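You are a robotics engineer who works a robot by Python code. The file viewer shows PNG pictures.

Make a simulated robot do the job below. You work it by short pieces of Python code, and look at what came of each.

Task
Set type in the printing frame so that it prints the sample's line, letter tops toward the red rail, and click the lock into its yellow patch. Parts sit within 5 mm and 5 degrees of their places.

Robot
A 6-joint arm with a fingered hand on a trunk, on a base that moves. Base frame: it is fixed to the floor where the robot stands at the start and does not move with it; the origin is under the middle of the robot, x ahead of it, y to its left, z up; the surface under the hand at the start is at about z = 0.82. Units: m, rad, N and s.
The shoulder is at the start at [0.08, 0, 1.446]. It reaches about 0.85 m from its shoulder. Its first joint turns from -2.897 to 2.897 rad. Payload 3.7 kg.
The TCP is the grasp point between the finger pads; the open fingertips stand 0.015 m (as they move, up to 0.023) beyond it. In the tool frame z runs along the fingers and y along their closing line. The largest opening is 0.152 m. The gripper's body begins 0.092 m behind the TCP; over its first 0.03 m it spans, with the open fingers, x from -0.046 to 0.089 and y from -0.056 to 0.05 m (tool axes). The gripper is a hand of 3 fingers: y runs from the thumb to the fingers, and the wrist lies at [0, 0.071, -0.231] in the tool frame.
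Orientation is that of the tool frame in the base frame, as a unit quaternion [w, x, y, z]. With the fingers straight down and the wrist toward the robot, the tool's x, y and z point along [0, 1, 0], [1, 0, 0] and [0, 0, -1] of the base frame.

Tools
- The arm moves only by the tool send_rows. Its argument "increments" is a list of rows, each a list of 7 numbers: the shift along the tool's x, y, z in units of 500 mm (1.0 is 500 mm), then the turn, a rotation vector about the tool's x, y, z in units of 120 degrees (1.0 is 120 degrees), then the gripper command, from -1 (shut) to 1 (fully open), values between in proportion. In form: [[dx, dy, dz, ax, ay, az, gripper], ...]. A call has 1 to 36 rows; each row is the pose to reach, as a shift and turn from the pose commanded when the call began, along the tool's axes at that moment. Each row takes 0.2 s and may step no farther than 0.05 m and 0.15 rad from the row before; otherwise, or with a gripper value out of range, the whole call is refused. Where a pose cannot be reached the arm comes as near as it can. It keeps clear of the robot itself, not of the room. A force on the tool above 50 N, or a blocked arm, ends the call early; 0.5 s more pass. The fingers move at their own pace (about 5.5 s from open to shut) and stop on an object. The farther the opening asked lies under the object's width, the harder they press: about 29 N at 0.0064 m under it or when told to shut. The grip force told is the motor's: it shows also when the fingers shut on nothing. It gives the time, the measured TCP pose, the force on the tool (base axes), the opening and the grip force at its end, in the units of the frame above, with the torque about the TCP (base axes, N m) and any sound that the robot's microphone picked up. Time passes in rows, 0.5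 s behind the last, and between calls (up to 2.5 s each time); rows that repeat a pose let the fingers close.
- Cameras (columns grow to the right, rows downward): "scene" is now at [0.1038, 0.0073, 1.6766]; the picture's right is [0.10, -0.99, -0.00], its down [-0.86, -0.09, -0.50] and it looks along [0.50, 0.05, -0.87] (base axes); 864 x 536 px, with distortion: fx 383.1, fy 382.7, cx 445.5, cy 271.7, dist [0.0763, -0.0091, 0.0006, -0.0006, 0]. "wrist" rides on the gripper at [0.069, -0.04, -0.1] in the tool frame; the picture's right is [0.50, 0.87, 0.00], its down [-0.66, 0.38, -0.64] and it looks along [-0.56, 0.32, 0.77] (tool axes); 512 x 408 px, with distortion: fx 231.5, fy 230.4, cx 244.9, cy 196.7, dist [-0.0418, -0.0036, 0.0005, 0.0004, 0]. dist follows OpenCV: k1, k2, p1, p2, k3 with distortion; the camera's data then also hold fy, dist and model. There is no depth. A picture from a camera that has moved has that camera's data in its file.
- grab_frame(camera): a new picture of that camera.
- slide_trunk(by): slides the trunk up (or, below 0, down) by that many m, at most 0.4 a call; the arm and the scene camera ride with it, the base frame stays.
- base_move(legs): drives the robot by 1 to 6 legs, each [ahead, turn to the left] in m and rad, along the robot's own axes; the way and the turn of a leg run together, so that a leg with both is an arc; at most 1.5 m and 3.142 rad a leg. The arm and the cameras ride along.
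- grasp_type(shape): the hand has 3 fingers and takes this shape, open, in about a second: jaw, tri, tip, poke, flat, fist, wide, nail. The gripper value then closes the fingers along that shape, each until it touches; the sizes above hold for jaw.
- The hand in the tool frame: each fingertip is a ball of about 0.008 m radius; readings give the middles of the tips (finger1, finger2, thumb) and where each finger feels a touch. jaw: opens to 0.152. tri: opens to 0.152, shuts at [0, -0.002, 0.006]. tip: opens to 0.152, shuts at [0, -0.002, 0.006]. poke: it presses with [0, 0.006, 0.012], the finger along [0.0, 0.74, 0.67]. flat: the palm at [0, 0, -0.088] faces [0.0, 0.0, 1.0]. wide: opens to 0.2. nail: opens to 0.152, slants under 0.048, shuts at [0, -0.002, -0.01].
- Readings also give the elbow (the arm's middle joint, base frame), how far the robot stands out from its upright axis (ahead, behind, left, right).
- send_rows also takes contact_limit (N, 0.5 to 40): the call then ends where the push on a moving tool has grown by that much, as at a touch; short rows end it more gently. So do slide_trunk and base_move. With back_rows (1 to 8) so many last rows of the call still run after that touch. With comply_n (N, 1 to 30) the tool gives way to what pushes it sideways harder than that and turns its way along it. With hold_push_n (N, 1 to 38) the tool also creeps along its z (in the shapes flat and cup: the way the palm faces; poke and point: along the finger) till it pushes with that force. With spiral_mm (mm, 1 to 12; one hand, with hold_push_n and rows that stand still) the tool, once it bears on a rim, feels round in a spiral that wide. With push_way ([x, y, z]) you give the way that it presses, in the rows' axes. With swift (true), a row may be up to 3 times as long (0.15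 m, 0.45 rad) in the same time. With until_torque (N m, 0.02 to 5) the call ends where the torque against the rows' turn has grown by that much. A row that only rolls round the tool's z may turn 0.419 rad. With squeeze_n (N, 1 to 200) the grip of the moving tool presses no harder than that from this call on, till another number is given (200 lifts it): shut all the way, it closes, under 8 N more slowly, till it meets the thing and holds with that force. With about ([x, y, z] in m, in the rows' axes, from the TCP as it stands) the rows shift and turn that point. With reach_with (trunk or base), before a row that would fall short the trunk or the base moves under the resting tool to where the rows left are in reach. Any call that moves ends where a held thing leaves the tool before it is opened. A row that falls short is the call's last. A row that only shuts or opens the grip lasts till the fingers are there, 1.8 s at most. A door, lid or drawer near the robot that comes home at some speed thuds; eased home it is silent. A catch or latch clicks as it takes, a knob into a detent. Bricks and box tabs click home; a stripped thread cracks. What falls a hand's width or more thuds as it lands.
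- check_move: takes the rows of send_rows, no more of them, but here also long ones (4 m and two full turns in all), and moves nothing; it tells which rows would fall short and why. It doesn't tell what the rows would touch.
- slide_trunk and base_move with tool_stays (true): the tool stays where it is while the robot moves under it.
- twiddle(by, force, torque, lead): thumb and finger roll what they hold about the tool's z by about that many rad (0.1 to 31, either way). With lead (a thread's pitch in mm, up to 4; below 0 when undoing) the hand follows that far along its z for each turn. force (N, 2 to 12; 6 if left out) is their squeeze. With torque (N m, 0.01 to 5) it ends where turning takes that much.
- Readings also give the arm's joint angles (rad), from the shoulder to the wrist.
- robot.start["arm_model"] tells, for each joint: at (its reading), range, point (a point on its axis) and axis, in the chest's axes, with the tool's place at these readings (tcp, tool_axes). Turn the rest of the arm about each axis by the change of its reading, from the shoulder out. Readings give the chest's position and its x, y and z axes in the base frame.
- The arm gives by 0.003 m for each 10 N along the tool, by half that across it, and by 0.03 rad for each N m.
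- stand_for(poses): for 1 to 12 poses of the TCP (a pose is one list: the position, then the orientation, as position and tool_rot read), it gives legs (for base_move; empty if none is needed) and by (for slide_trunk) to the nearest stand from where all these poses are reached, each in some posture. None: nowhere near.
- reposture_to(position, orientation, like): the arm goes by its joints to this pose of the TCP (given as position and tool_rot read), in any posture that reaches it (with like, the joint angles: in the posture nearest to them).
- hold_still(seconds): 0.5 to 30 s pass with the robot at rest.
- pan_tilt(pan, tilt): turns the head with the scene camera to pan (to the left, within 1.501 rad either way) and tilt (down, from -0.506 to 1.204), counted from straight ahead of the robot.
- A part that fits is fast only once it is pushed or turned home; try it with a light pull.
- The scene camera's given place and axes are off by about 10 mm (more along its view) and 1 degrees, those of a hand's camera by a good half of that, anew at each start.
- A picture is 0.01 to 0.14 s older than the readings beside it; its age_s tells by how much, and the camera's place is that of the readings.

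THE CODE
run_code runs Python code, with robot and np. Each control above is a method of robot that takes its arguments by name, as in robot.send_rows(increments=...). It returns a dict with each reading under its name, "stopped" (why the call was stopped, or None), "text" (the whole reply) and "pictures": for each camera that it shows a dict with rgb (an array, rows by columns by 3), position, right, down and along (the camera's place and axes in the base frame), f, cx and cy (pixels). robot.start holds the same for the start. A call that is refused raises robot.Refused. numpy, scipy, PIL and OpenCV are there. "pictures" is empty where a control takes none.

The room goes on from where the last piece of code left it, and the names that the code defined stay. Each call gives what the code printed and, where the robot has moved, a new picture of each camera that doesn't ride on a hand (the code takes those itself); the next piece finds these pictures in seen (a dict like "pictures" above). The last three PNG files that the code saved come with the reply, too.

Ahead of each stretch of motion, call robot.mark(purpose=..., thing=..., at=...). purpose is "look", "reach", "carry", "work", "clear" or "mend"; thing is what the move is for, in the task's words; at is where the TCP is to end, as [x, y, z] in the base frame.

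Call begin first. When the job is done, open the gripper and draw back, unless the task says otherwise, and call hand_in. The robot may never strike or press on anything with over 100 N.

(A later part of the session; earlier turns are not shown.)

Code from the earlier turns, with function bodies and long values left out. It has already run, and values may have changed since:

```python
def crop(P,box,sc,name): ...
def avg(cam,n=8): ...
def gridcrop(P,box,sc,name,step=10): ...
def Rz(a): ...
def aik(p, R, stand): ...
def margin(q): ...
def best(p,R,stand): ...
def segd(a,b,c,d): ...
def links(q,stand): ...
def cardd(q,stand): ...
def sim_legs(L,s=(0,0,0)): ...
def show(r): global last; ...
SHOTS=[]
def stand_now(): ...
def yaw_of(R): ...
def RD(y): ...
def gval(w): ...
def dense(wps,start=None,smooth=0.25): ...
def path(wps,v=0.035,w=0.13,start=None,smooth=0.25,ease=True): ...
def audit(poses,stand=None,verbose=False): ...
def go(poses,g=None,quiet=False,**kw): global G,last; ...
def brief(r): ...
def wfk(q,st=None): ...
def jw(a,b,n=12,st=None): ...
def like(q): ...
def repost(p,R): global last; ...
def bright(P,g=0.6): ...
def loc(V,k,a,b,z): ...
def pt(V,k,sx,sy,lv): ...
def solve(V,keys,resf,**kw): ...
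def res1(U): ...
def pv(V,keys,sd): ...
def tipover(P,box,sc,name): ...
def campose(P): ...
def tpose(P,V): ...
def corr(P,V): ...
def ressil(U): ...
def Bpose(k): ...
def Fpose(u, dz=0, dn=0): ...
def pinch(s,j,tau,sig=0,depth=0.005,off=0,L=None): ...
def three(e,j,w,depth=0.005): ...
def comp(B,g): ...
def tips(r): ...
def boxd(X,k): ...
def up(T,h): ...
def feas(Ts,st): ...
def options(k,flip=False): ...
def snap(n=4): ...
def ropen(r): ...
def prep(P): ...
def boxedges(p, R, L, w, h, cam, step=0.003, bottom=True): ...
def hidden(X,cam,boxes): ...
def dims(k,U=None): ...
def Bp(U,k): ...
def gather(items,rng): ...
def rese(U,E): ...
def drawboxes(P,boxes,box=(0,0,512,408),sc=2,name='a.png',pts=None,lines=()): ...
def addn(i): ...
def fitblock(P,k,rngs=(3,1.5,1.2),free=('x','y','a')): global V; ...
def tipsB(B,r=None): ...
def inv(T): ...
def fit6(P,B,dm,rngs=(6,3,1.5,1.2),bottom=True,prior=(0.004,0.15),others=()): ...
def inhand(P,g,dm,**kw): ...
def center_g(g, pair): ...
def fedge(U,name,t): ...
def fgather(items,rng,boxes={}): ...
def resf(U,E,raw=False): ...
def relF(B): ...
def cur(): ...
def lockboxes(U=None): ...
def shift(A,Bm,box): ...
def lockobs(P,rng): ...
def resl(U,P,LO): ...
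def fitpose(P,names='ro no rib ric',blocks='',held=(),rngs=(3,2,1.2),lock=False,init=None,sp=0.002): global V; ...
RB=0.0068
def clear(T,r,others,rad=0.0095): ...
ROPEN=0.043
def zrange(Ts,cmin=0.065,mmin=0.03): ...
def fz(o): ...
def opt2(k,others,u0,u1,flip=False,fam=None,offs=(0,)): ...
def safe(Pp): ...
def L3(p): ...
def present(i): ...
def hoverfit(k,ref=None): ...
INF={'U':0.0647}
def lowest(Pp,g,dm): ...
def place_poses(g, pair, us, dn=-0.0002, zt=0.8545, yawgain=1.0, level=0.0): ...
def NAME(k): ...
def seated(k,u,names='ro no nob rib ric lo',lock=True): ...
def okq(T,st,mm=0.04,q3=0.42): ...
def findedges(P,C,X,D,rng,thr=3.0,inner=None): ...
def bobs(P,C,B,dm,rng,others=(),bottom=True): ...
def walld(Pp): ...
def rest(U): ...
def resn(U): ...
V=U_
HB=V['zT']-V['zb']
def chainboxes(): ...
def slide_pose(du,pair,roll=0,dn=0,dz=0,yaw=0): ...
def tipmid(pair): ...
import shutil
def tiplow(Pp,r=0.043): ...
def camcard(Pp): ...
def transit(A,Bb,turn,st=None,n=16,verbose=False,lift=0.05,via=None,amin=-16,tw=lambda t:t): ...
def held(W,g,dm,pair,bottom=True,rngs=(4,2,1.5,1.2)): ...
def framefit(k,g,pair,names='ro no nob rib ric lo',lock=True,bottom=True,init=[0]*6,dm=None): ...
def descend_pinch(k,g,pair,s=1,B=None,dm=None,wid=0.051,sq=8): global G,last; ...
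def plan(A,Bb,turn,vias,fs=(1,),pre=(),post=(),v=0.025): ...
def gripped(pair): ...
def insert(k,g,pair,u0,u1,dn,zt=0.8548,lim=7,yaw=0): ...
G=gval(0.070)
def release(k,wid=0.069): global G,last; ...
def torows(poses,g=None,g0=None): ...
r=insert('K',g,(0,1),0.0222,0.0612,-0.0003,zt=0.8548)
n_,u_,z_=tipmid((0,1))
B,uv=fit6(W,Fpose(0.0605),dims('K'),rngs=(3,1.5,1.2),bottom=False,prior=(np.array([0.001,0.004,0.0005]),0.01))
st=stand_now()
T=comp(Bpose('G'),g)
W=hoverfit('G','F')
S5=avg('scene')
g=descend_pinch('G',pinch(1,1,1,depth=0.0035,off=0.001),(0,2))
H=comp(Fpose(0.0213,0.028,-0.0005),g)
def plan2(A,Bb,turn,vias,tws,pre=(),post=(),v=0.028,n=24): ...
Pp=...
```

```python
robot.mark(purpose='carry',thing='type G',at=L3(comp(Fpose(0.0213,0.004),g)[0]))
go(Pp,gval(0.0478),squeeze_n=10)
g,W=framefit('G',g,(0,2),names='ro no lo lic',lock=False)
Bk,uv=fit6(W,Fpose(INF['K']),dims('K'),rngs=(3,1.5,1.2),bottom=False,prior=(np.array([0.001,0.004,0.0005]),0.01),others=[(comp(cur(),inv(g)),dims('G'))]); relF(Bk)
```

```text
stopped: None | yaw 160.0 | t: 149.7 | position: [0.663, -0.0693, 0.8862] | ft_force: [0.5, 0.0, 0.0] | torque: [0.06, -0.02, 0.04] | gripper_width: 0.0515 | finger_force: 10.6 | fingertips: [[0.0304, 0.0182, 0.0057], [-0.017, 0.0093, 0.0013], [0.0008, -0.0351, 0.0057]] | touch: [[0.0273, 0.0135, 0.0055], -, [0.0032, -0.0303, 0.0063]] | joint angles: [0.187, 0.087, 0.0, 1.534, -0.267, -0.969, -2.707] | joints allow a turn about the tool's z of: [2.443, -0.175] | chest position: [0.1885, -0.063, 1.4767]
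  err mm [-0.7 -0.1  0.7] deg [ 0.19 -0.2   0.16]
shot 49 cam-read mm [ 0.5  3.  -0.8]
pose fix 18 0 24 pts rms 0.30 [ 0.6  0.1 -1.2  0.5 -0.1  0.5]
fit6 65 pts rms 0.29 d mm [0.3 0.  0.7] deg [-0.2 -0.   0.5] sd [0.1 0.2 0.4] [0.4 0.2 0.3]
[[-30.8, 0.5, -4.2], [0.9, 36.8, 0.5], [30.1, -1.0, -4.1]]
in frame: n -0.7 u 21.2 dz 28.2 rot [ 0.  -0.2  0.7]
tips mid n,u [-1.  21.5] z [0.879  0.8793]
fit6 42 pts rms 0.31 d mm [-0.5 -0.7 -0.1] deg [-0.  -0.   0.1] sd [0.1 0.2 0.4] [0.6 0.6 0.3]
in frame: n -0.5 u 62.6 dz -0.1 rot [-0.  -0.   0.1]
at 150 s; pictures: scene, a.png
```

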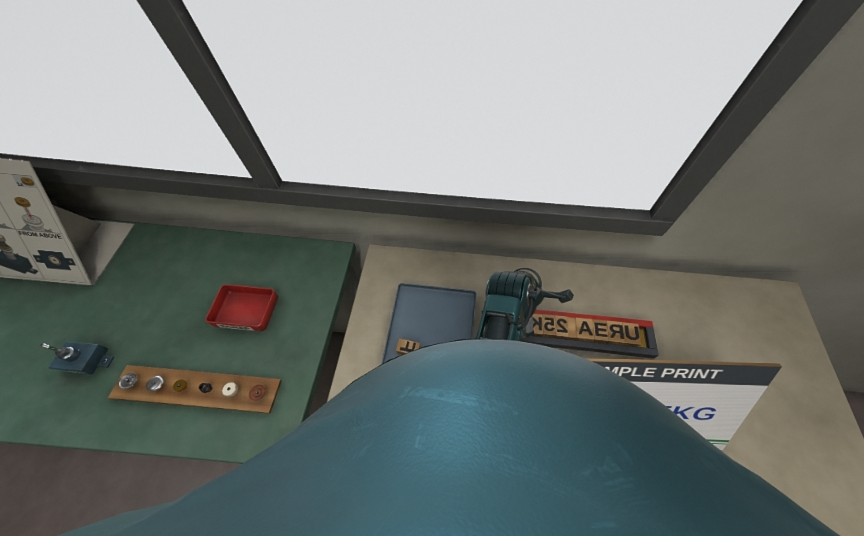

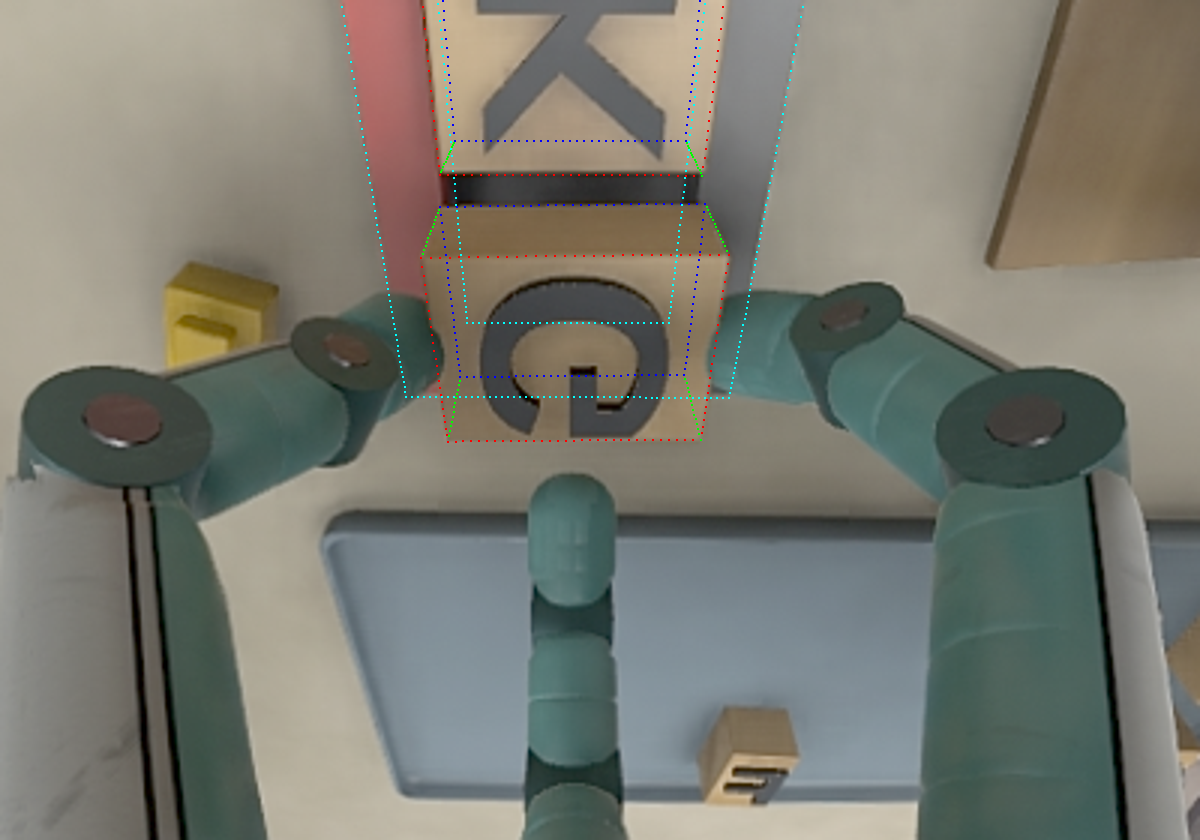

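```python
INF['K']=0.0623
r=insert('G',g,(0,2),0.0218,0,-0.0005,zt=0.8548,yaw=-0.6,lim=5); n_,u_,z_=tipmid((0,2))
if not r['stopped'] and z_<0.8575:
    release('G',0.068); seated('G',0.022,names='ro no lo',lock=False)
else: g,W=framefit('G',g,(0,2),names='ro no lo',lock=False,bottom=False)
```

```text
tips mid n,u [-1.  21.5] z [0.879  0.8793]
in frame: n -0.6 u 21.2 dz 16.2 rot [ 0.  -0.2  0.7]
rows 6 margin 0.31 card 0.078 jump 0.02
[ 0.1884  0.106   1.4073 -0.2954 -0.8666 -2.6589]
stopped: None | yaw 159.3 | t: 151.2 | position: [0.6648, -0.0679, 0.8609] | ft_force: [-0.1, 0.4, -0.6] | torque: [-0.01, 0.0, 0.02] | gripper_width: 0.0515 | finger_force: 10.2 | fingertips: [[0.0304, 0.0182, 0.0057], [-0.017, 0.0093, 0.0013], [0.0008, -0.0351, 0.0057]] | touch: [[0.0275, 0.0136, 0.0055], -, [0.0026, -0.0309, 0.0065]] | joint angles: [0.187, 0.099, 0.0, 1.424, -0.293, -0.878, -2.66] | joints allow a turn about the tool's z of: [5.76, -0.175] | chest position: [0.1885, -0.0631, 1.4767]
  err mm [0.4 1.8 0.3] deg [ 0.    0.17 -0.06]
tips mid n,u [ 0.2 20.4] z [0.855  0.8551]
stopped: None | yaw 159.3 | t: 152.7 | position: [0.6649, -0.0679, 0.8613] | ft_force: [0.0, 0.9, 0.3] | mean force: [0.09, 0.0, -0.4] | torque: [0.0, -0.01, 0.0] | gripper_width: 0.067 | finger_force: 0.1 | fingertips: [[0.037, 0.0208, 0.0062], [-0.035, 0.0212, 0.0053], [0.0003, -0.0426, 0.0067]] | joint angles: [0.187, 0.099, 0.0, 1.426, -0.295, -0.878, -2.66] | joints allow a turn about the tool's z of: [5.76, -0.175] | chest position: [0.1884, -0.0631, 1.4767]
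shot 50 cam-read mm [-0.7 -0.1 -0.5]
pose fix 22 0 28 pts rms 0.25 [-0.7 -1.3 -1.1  0.2 -0.   0.1]
fit6 56 pts rms 0.31 d mm [-0.3 -0.9 -0.4] deg [-0.6 -0.4 -0.2] sd [0.1 0.2 0.4] [0.6 1.  0.5]
in frame: n -0.3 u 22.9 dz 0.6 rot [-0.6 -0.4 -0.2]
{'U': 275.1, 'R': 240.9, 'E': 208.8, 'S': 146.0, 'A': 174.1, '2': 123.0, '5': 94.4, 'K': 62.3, 'G': np.float64(22.9)}
at 153 s; pictures: scene, a.png
```

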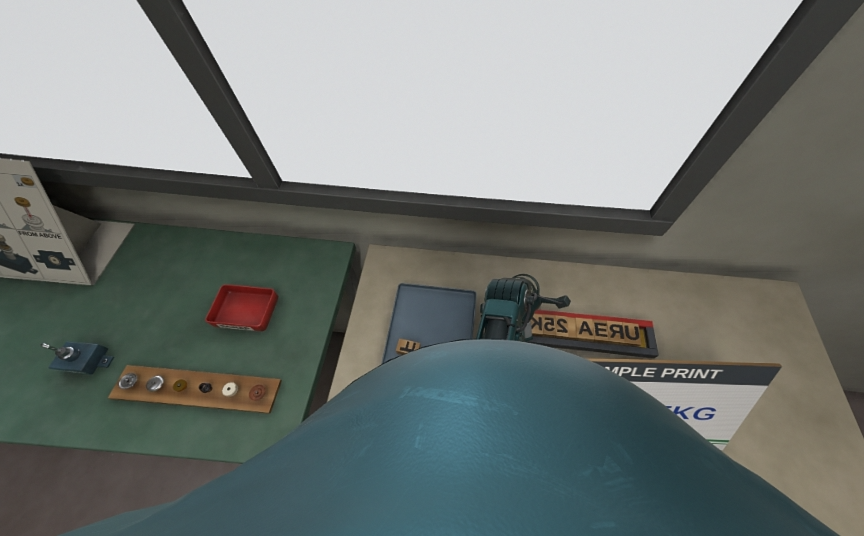

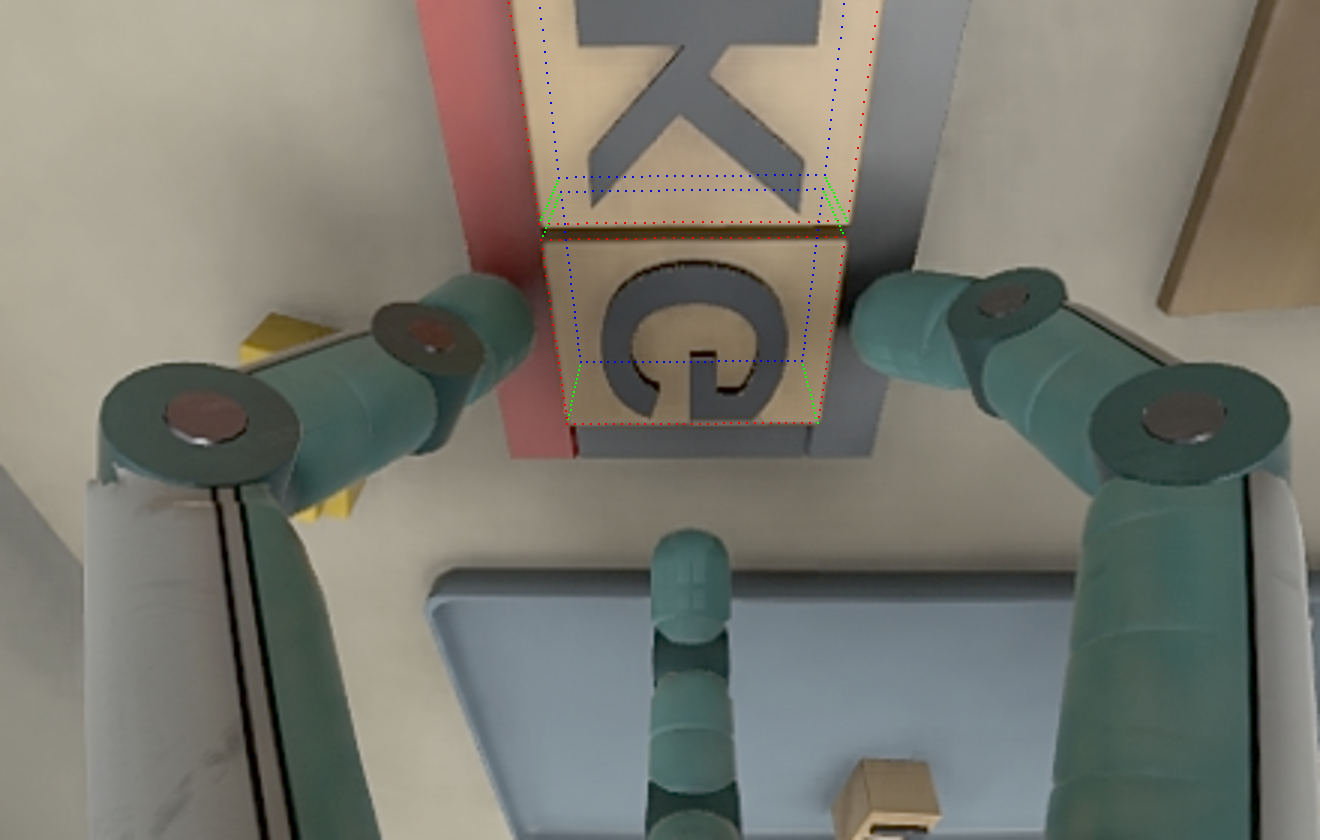

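```python
gridcrop(bright(S5,0.8),(490,298,670,365),7,'a.png')
def Lpose(flip=False): return np.array([V['lx'],V['ly'],V['zt']+V['lh2']]),Rz(V['la']+np.pi*flip)
def LF(u,dz=0,dn=0): return loc(V,'f',dn,V['iL']/2-u,V['fb']+V['lh2']+dz),Rz(V['fa'])
print({k:round(V[k]*1000,1) for k in V if k[0]=='l' and k!='la'},'patch u',V['iL']/2-V['p0'],V['iL']/2-V['p1'])
st0=stand_now()
for s_ in (1,-1):
  for j in range(3):
    for tau in ((20,) if s_>0 else (2,8,14,20,28)):
        g=pinch(s_,j,tau,depth=-0.0007,L=V['lL2'])
        b=zrange([comp(LF(0.3035,-0.003),g),comp(LF(0.308,0.013),g)],cmin=0.06)
        if not b: continue
        for flip in (False,True):
            T=comp(Lpose(flip),g); a=zrange([T,up(T,0.02)],mmin=0.01)
            if a: print((s_,j,tau),flip,'pick',int(yaw_of(T[1])),fz(a),'| place',int(yaw_of(Fpose(0)[1]@g[1])),fz(b),'hand %.3f'%camcard([comp(LF(0.3035,0.0),g),comp(LF(0.308,0.03),g)]))
```

```text
{'lx': 754.7, 'ly': -34.0, 'lL': 49.3, 'lw': 23.6, 'lh': 14.4, 'lL2': 38.8, 'lw2': 13.2, 'lh2': 22.5} patch u 0.29318243347287876 0.31376765981757726
(1, 1, 20) False pick 232 1.36-1.40 m0.54 c112 j+2.2 | place 161 1.37-1.37 m0.30 c60 j+2.7 hand 0.049
(1, 1, 20) True pick 52 1.35-1.46 m0.43 c154 j-0.5 | place 161 1.37-1.37 m0.30 c60 j+2.7 hand 0.049
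(-1, 0, 8) False pick 290 1.38-1.42 m0.38 c111 j+1.0 | place 219 1.39-1.39 m0.53 c62 j+1.5 hand 0.052
(-1, 0, 8) True pick 110 1.34-1.44 m0.58 c154 j-1.7 | place 219 1.39-1.39 m0.53 c62 j+1.5 hand 0.052
(-1, 0, 14) False pick 290 1.40-1.46 m0.49 c114 j+0.9 | place 218 1.41-1.43 m0.65 c70 j+1.5 hand 0.053
(-1, 0, 14) True pick 110 1.34-1.40 m0.49 c135 j-1.8 | place 218 1.41-1.43 m0.65 c70 j+1.5 hand 0.053
(-1, 0, 20) False pick 289 1.43-1.47 m0.59 c98 j+0.9 | place 218 1.43-1.45 m0.70 c69 j+1.5 hand 0.055
(-1, 0, 20) True pick 109 1.34-1.36 m0.37 c126 j-1.9 | place 218 1.43-1.45 m0.70 c69 j+1.5 hand 0.055
(-1, 0, 28) False pick 288 1.46-1.47 m0.66 c74 j+0.9 | place 216 1.46-1.47 m0.65 c66 j+1.5 hand 0.057
(-1, 2, 2) False pick 171 1.34-1.47 m0.18 c105 j-2.8 | place 99 1.39-1.41 m0.69 c81 j-2.0 hand 0.041
(-1, 2, 8) False pick 171 1.34-1.47 m0.24 c96 j-2.8 | place 99 1.41-1.43 m0.65 c86 j-1.8 hand 0.040
(-1, 2, 14) False pick 171 1.34-1.47 m0.33 c91 j-2.7 | place 99 1.42-1.43 m0.65 c71 j-1.8 hand 0.040
(-1, 2, 20) False pick 171 1.34-1.47 m0.48 c89 j-2.5 | place 99 1.43-1.44 m0.58 c71 j-1.6 hand 0.040
at 153 s; pictures: a.png
```

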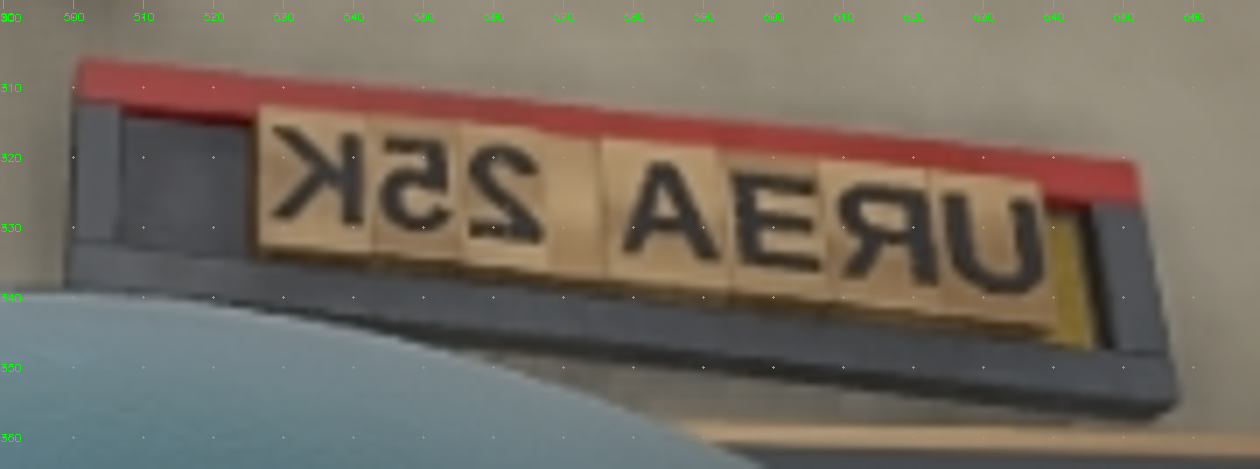

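```python
g=pinch(-1,2,7,depth=-0.0007,L=V['lL2'],off=-0.0015); T=comp(Lpose(),g)
Pp=plan(up(cur(),0.02),up(T,0.02),12,[(0.72,-0.05,0.885)],(1,),pre=[up(cur(),0.018)],v=0.025); print(tiplow(Pp)); safe(Pp+[T])
robot.mark(purpose='reach',thing='lock',at=L3(T[0])); go(Pp,[G]*2+[gval(0.055)]*(len(Pp)-2))
W=snap()
def fitlock(W,free=('lx','ly','la'),rngs=(4,2,1.3)):
    global V
    for rng in rngs:
        LO=lockobs(W,rng); V,s,sd=solve(V,list(free),lambda U:resl(U,W,LO),max_nfev=15)
    print(len(s.fun),'pts rms %.2f'%np.sqrt(np.mean(s.fun**2)),end=' '); pv(V,free,sd); return LO
fitpose(W,'ro lo',held=chainboxes(),sp=0.001,rngs=(2,1.3)); LO=fitlock(W)
drawboxes(W,lockboxes()+chainboxes(),(0,0,512,340),2.5,'a.png')
drawboxes(W,[],(170,120,340,240),7,'b.png',pts=np.concatenate([o[1] for o in LO]))
```

```text
(0.72, -0.05, 0.885) 1 turn 12 lean [0, 0, 0, 0, 0, 0, 0, 0, 0, 0, 0, 0, 0, 0, 0, 0] OK rows 7 margin 0.24 card 0.083 jump 0.11  hand 0.080 True
[0.8551 0.864  0.8638 0.8623 0.8596 0.8554 0.853 ]
stopped: None | yaw 171.4 | t: 154.7 | position: [0.769, -0.037, 0.8731] | ft_force: [0.1, 0.3, 0.1] | torque: [0.0, 0.01, 0.0] | gripper_width: 0.0551 | finger_force: 0.1 | fingertips: [[0.0313, 0.0182, 0.0067], [-0.0318, 0.0178, 0.0079], [0.0001, -0.0361, 0.0058]] | joint angles: [0.127, 0.36, 0.0, 1.061, -0.265, -0.628, -2.777] | joints allow a turn about the tool's z of: [1.222, 0.0] | chest position: [0.1889, -0.0621, 1.4744]
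  err mm [-1.3 -0.6  1. ] deg [0.04 0.01 0.2 ]
shot 51 cam-read mm [ 0.6  3.1 -1.4]
pose fix 1 0 7 pts rms 0.37 [-0.3 -0.1  0.2 -0.1  0.3 -0.2]
77 pts rms 0.38 lx 753.1±0.1; ly -34.4±0.2; la 81.4±0.4
at 155 s; pictures: scene, a.png, b.png
```

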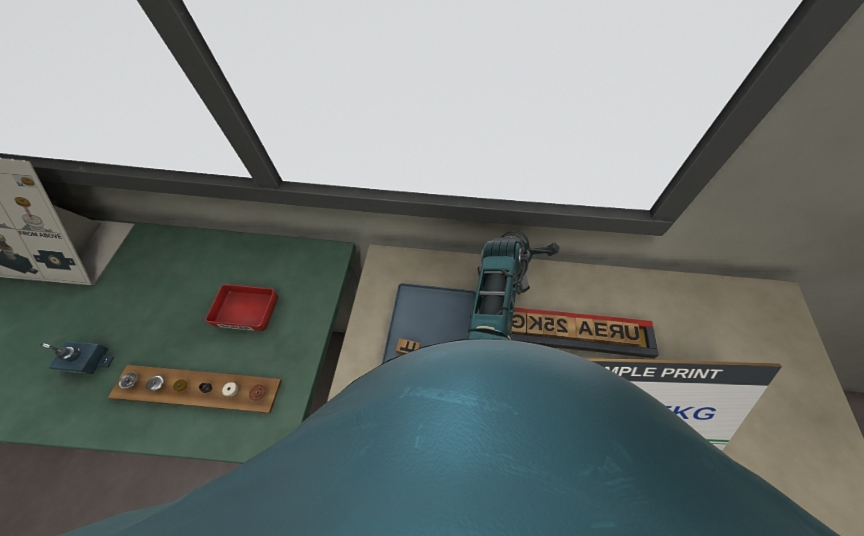

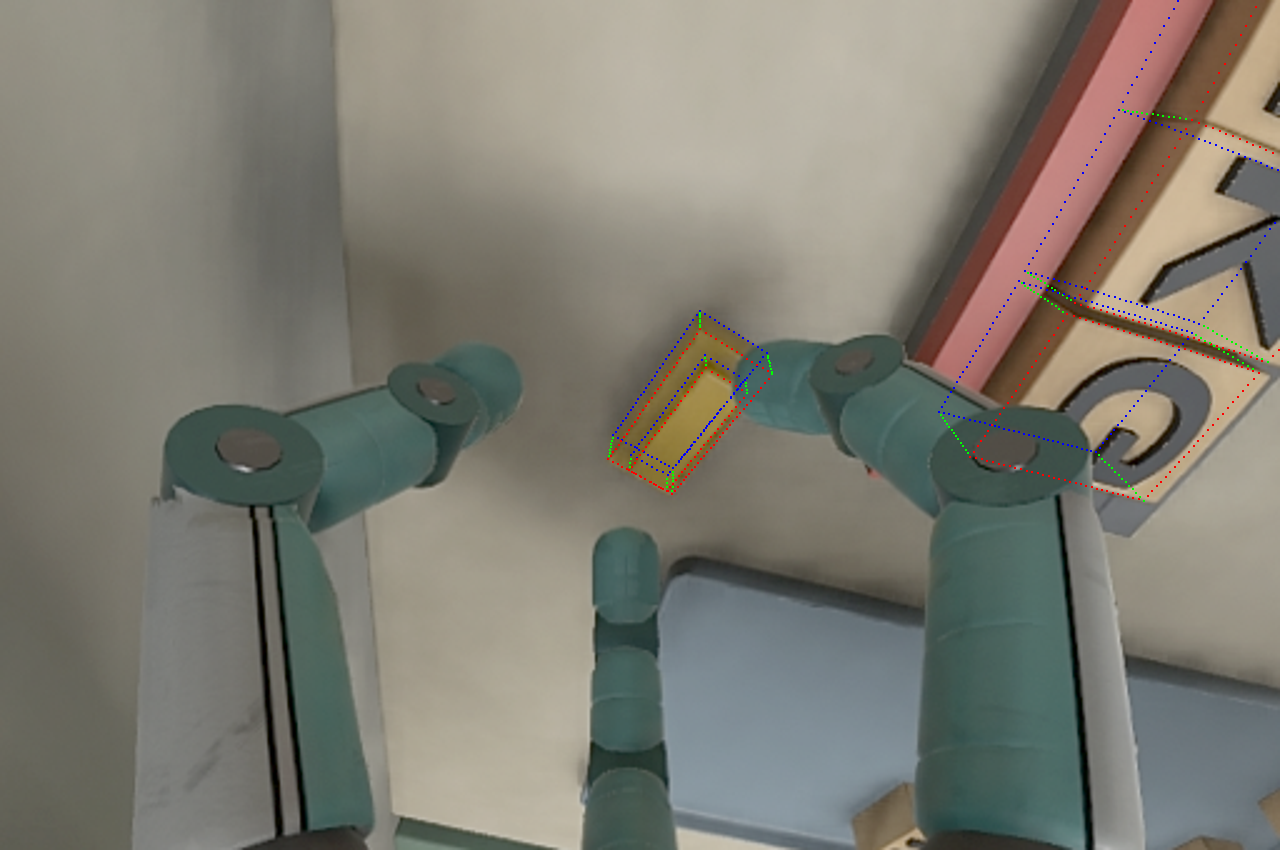

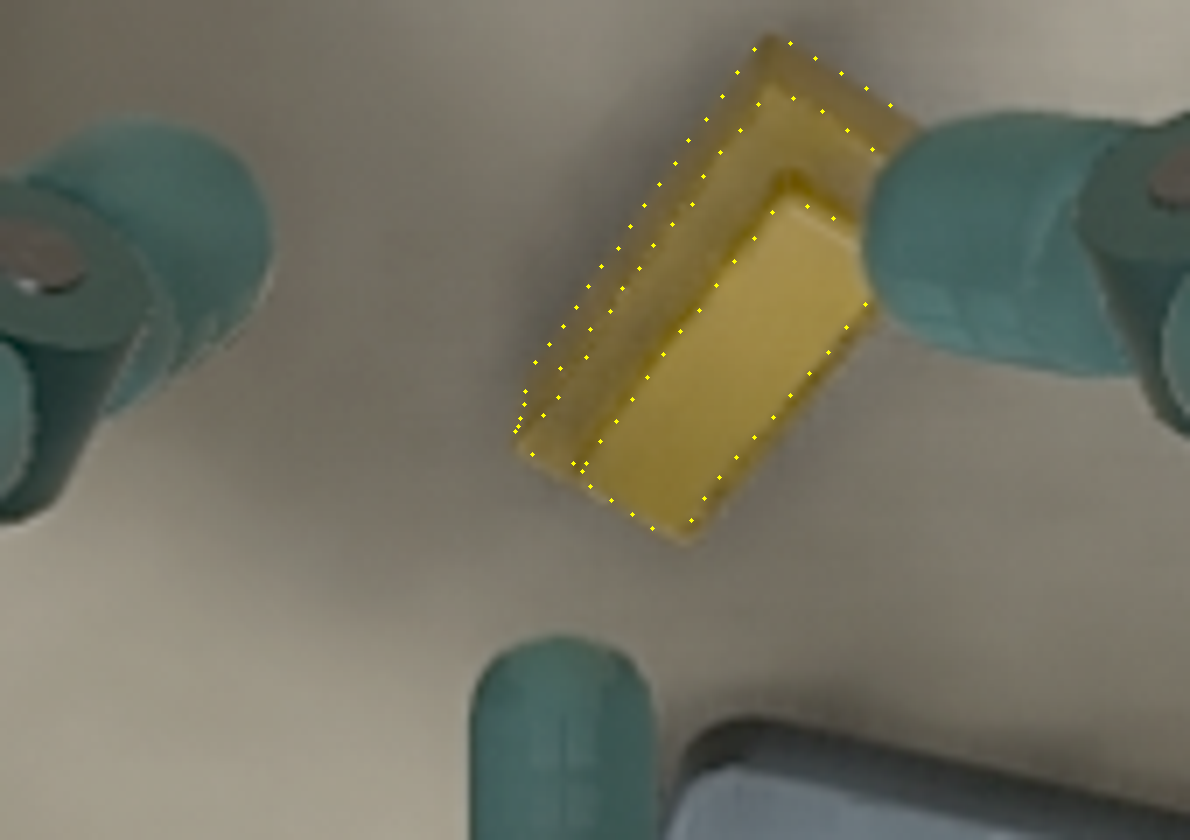

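```python
g=pinch(-1,2,7,depth=-0.0005,L=V['lL2'],off=-0.0015); T=comp(Lpose(),g)
r=go(path([up(T,0.013),T],v=0.005,smooth=0.1),contact_limit=3)
W=snap(); fitpose(W,'',lock=True,sp=0.002,rngs=(4,2,1.3)); print(np.round((cur()[0]+W['tips']@cur()[1].T-Lpose()[0])@Lpose()[1]*1000,1))
drawboxes(W,lockboxes(),(170,120,360,260),6,'a.png')
```

```text
stopped: None | yaw 171.4 | t: 156.2 | position: [0.7698, -0.0361, 0.8529] | ft_force: [0.0, -0.1, 1.1] | torque: [0.02, -0.01, -0.03] | gripper_width: 0.0551 | finger_force: 0.1 | fingertips: [[0.0313, 0.0182, 0.0067], [-0.0318, 0.0178, 0.0079], [0.0001, -0.0361, 0.0058]] | joint angles: [0.127, 0.389, 0.0, 0.925, -0.314, -0.527, -2.721] | joints allow a turn about the tool's z of: [1.047, 0.0] | chest position: [0.1892, -0.0621, 1.4744]
  err mm [1.1 0.7 1. ] deg [ 0.04  0.01 -0.02]
shot 52 cam-read mm [-0.9  2.2 -0.6]
pose fix 0 0 81 pts rms 0.39 [-0.9 -0.5 -1.7  0.1  1.5  0.4]
[[-31.1   1.3  -1.2]
 [ 32.    0.7  -2.4]
 [  0.1 -52.5   6.2]]
at 156 s; pictures: scene, a.png
```

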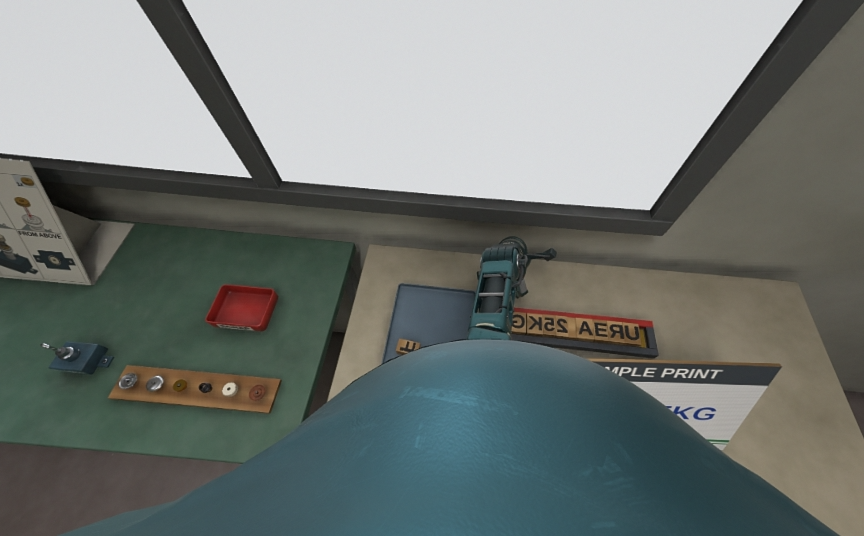

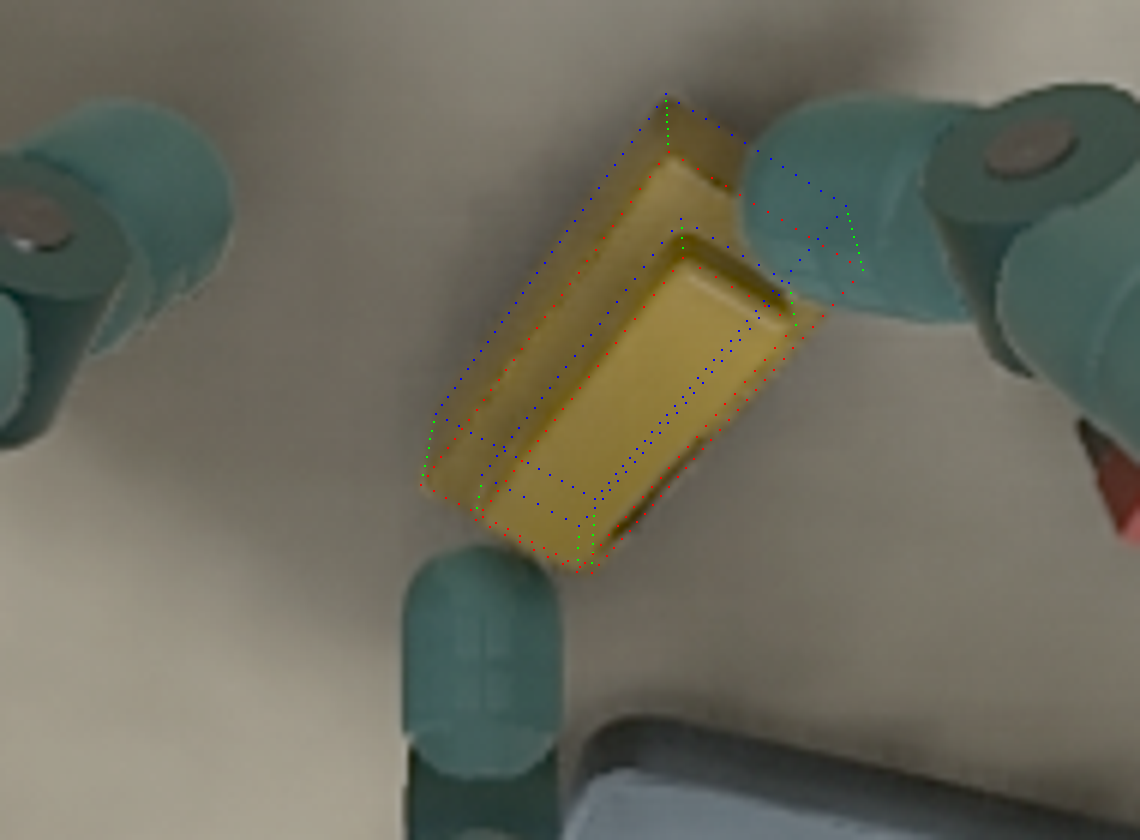

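```python
def enh(P,box):
    Q=dict(P); a=P['rgb'].astype(float); c=a[box[1]:box[3],box[0]:box[2]]; hi=np.percentile(c,99.7); Q['rgb']=np.clip(255*(a/hi)**0.9,0,255).astype(np.uint8); return Q
b=(230,125,330,225); gridcrop(enh(SHOTS[52],b),b,10,'a.png',5)
b=(270,230,330,300); gridcrop(enh(SHOTS[40],b),b,14,'b.png',5)
b=(285,195,365,260); gridcrop(enh(SHOTS[10],b),b,14,'c.png',5)
```

```text
at 156 s; pictures: a.png, b.png, c.png
```

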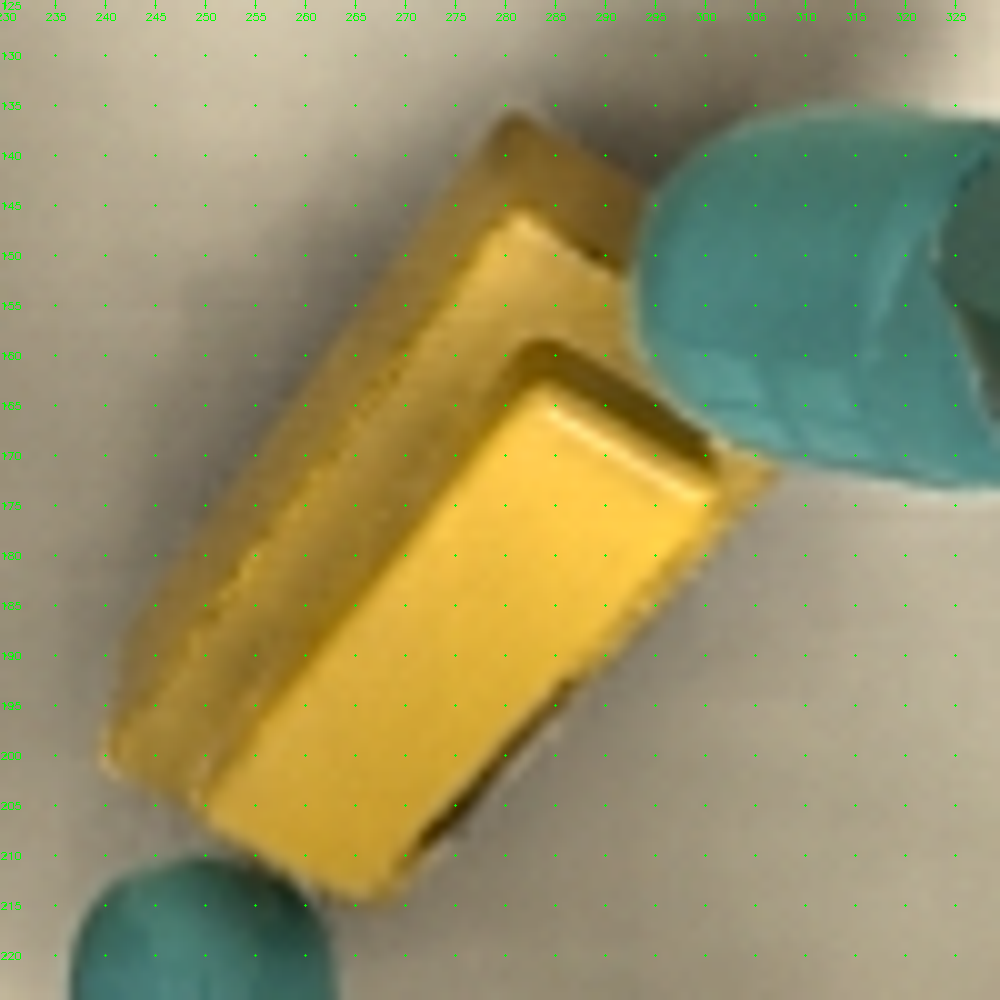

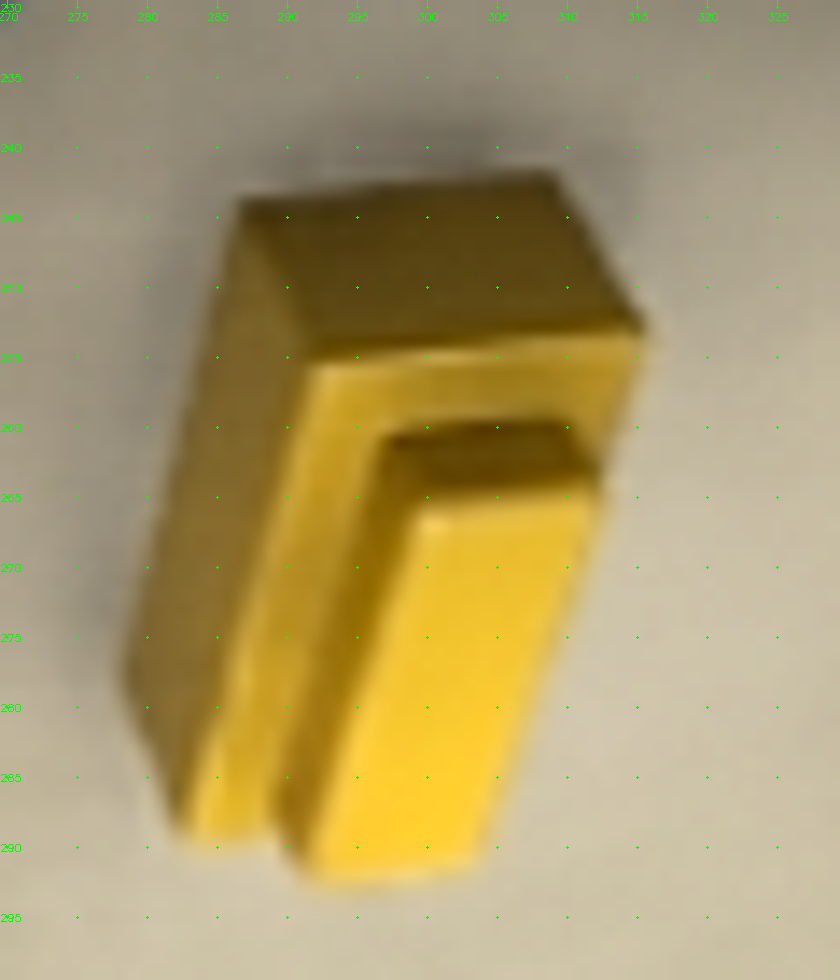

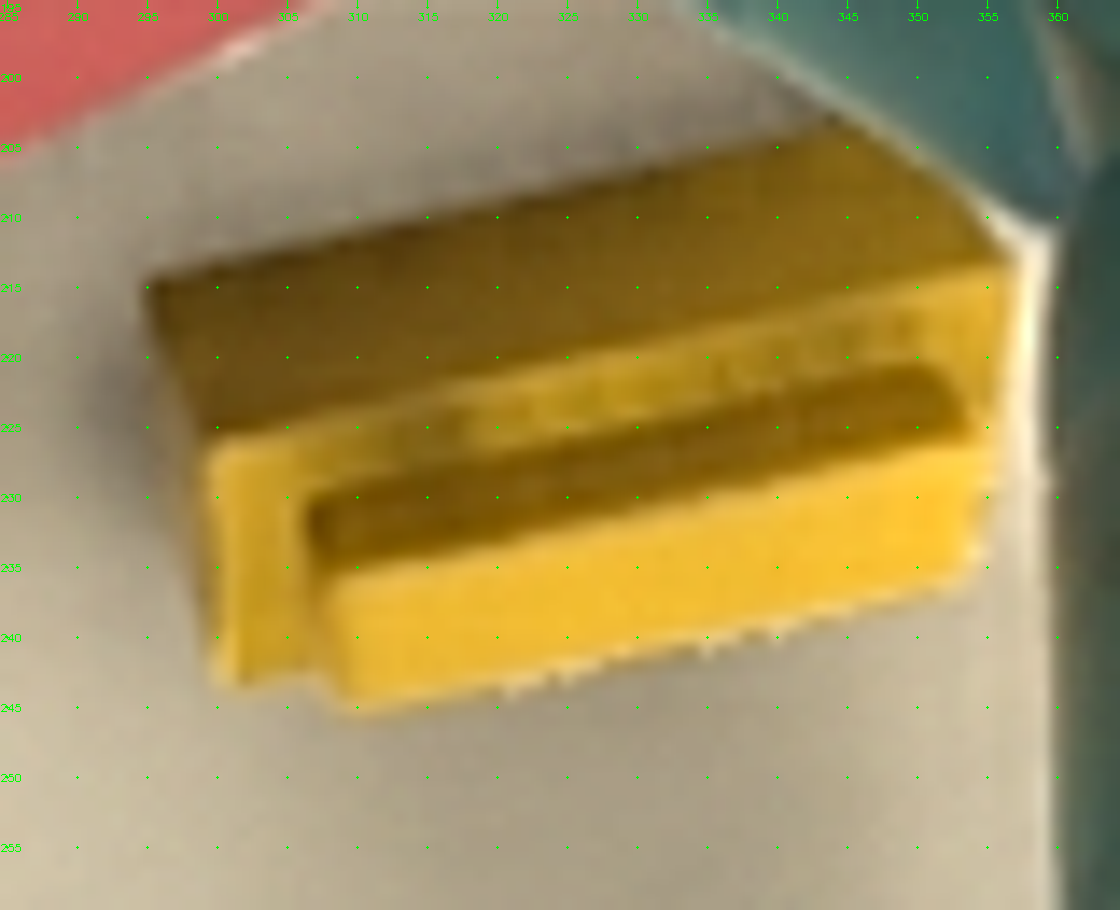

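```python
import inspect
W=avg('wrist',6); crop(bright(W),(0,0,512,408),2,'w.png')
S=avg('scene',6); crop(S,(0,0,864,536),1.5,'s.png')
```

```text
at 156 s; pictures: w.png, s.png
```

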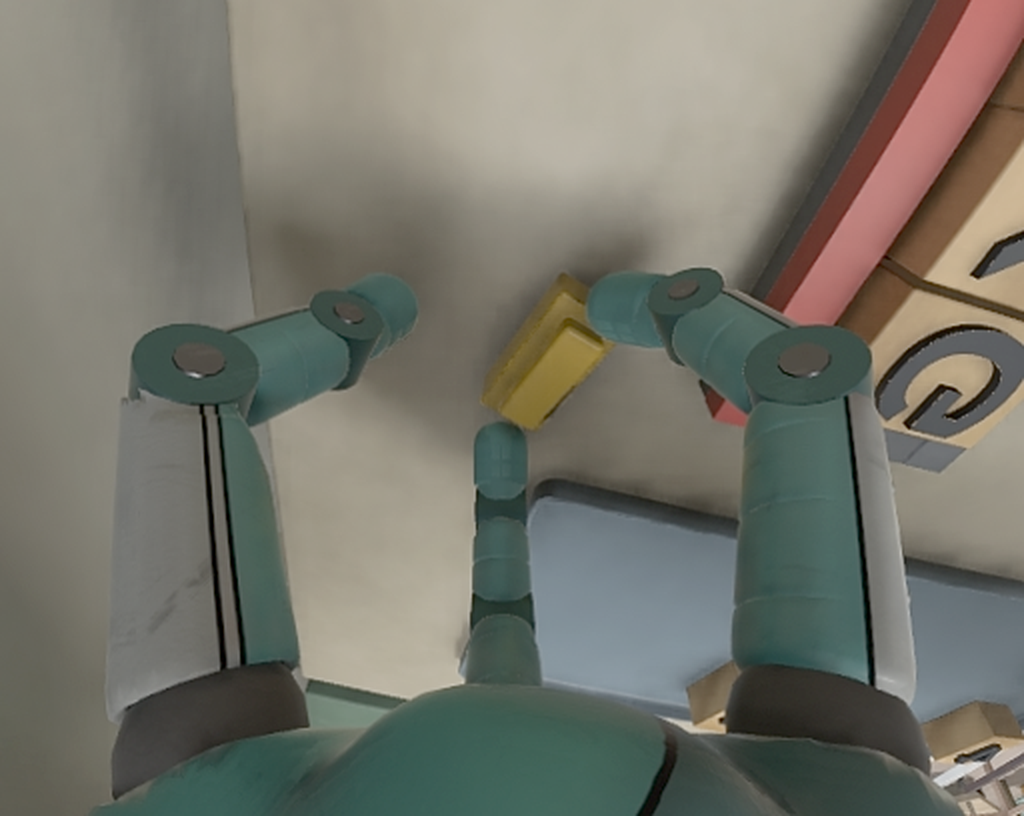

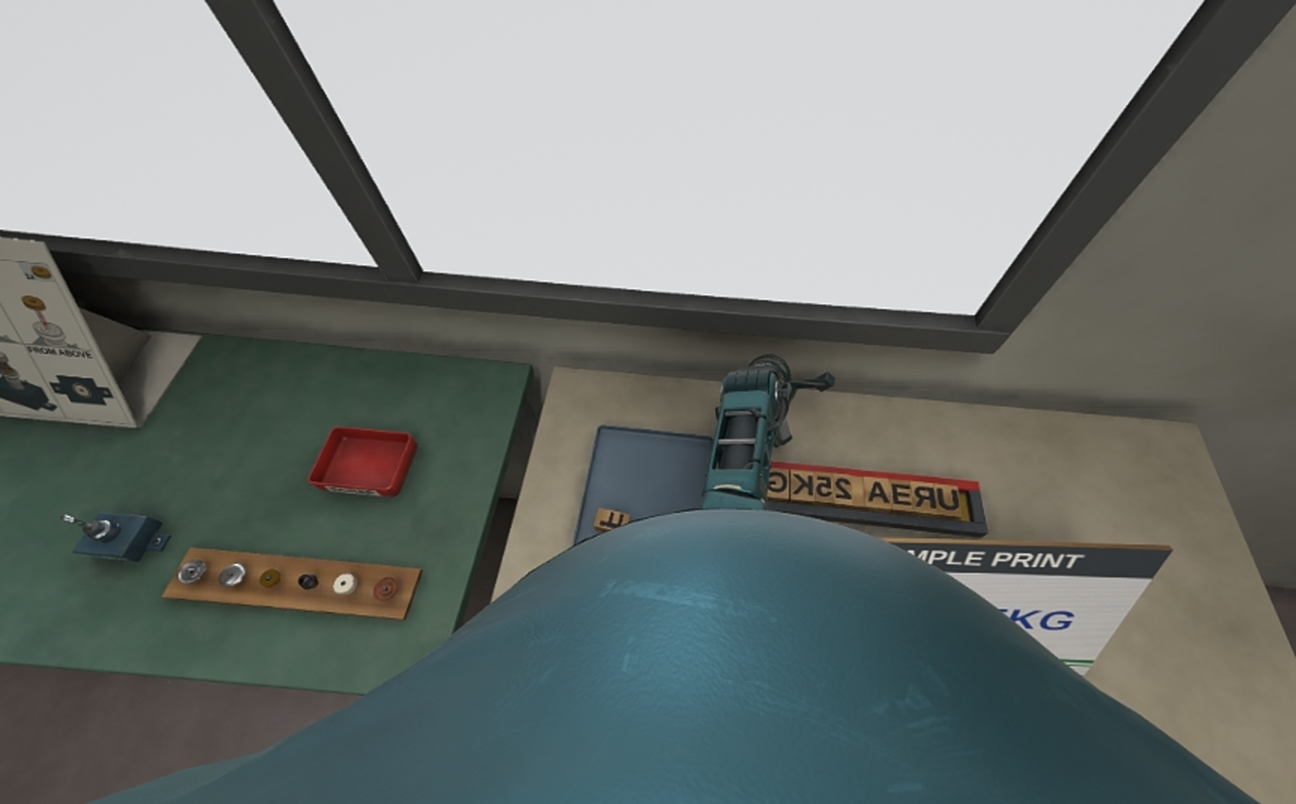

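```python
W=avg('wrist',16); crop(bright(W),(225,120,335,240),8,'w.png')
drawboxes(SHOTS[-1],lockboxes(),(225,120,335,240),8,'a.png')
crop(avg('scene',12),(490,290,680,370),7,'s.png')
print({k:round(V[k]*1000,1) for k in ['lx','ly','lL','lw','lh','lL2','lw2','lh2','zt','fb','iL']},RB,HB)
print(cur())
```

```text
{'lx': 753.1, 'ly': -34.4, 'lL': 49.3, 'lw': 23.6, 'lh': 14.4, 'lL2': 38.8, 'lw2': 13.2, 'lh2': 22.5, 'zt': 821.1, 'fb': 831.9, 'iL': 316.3} 0.0068 0.023190285818940226
(array([ 0.7689, -0.0366,  0.8512]), array([[-0.1493, -0.9816,  0.1189],
       [-0.9888,  0.1482, -0.0174],
       [-0.0005, -0.1201, -0.9928]]))
at 156 s; pictures: w.png, a.png, s.png
```

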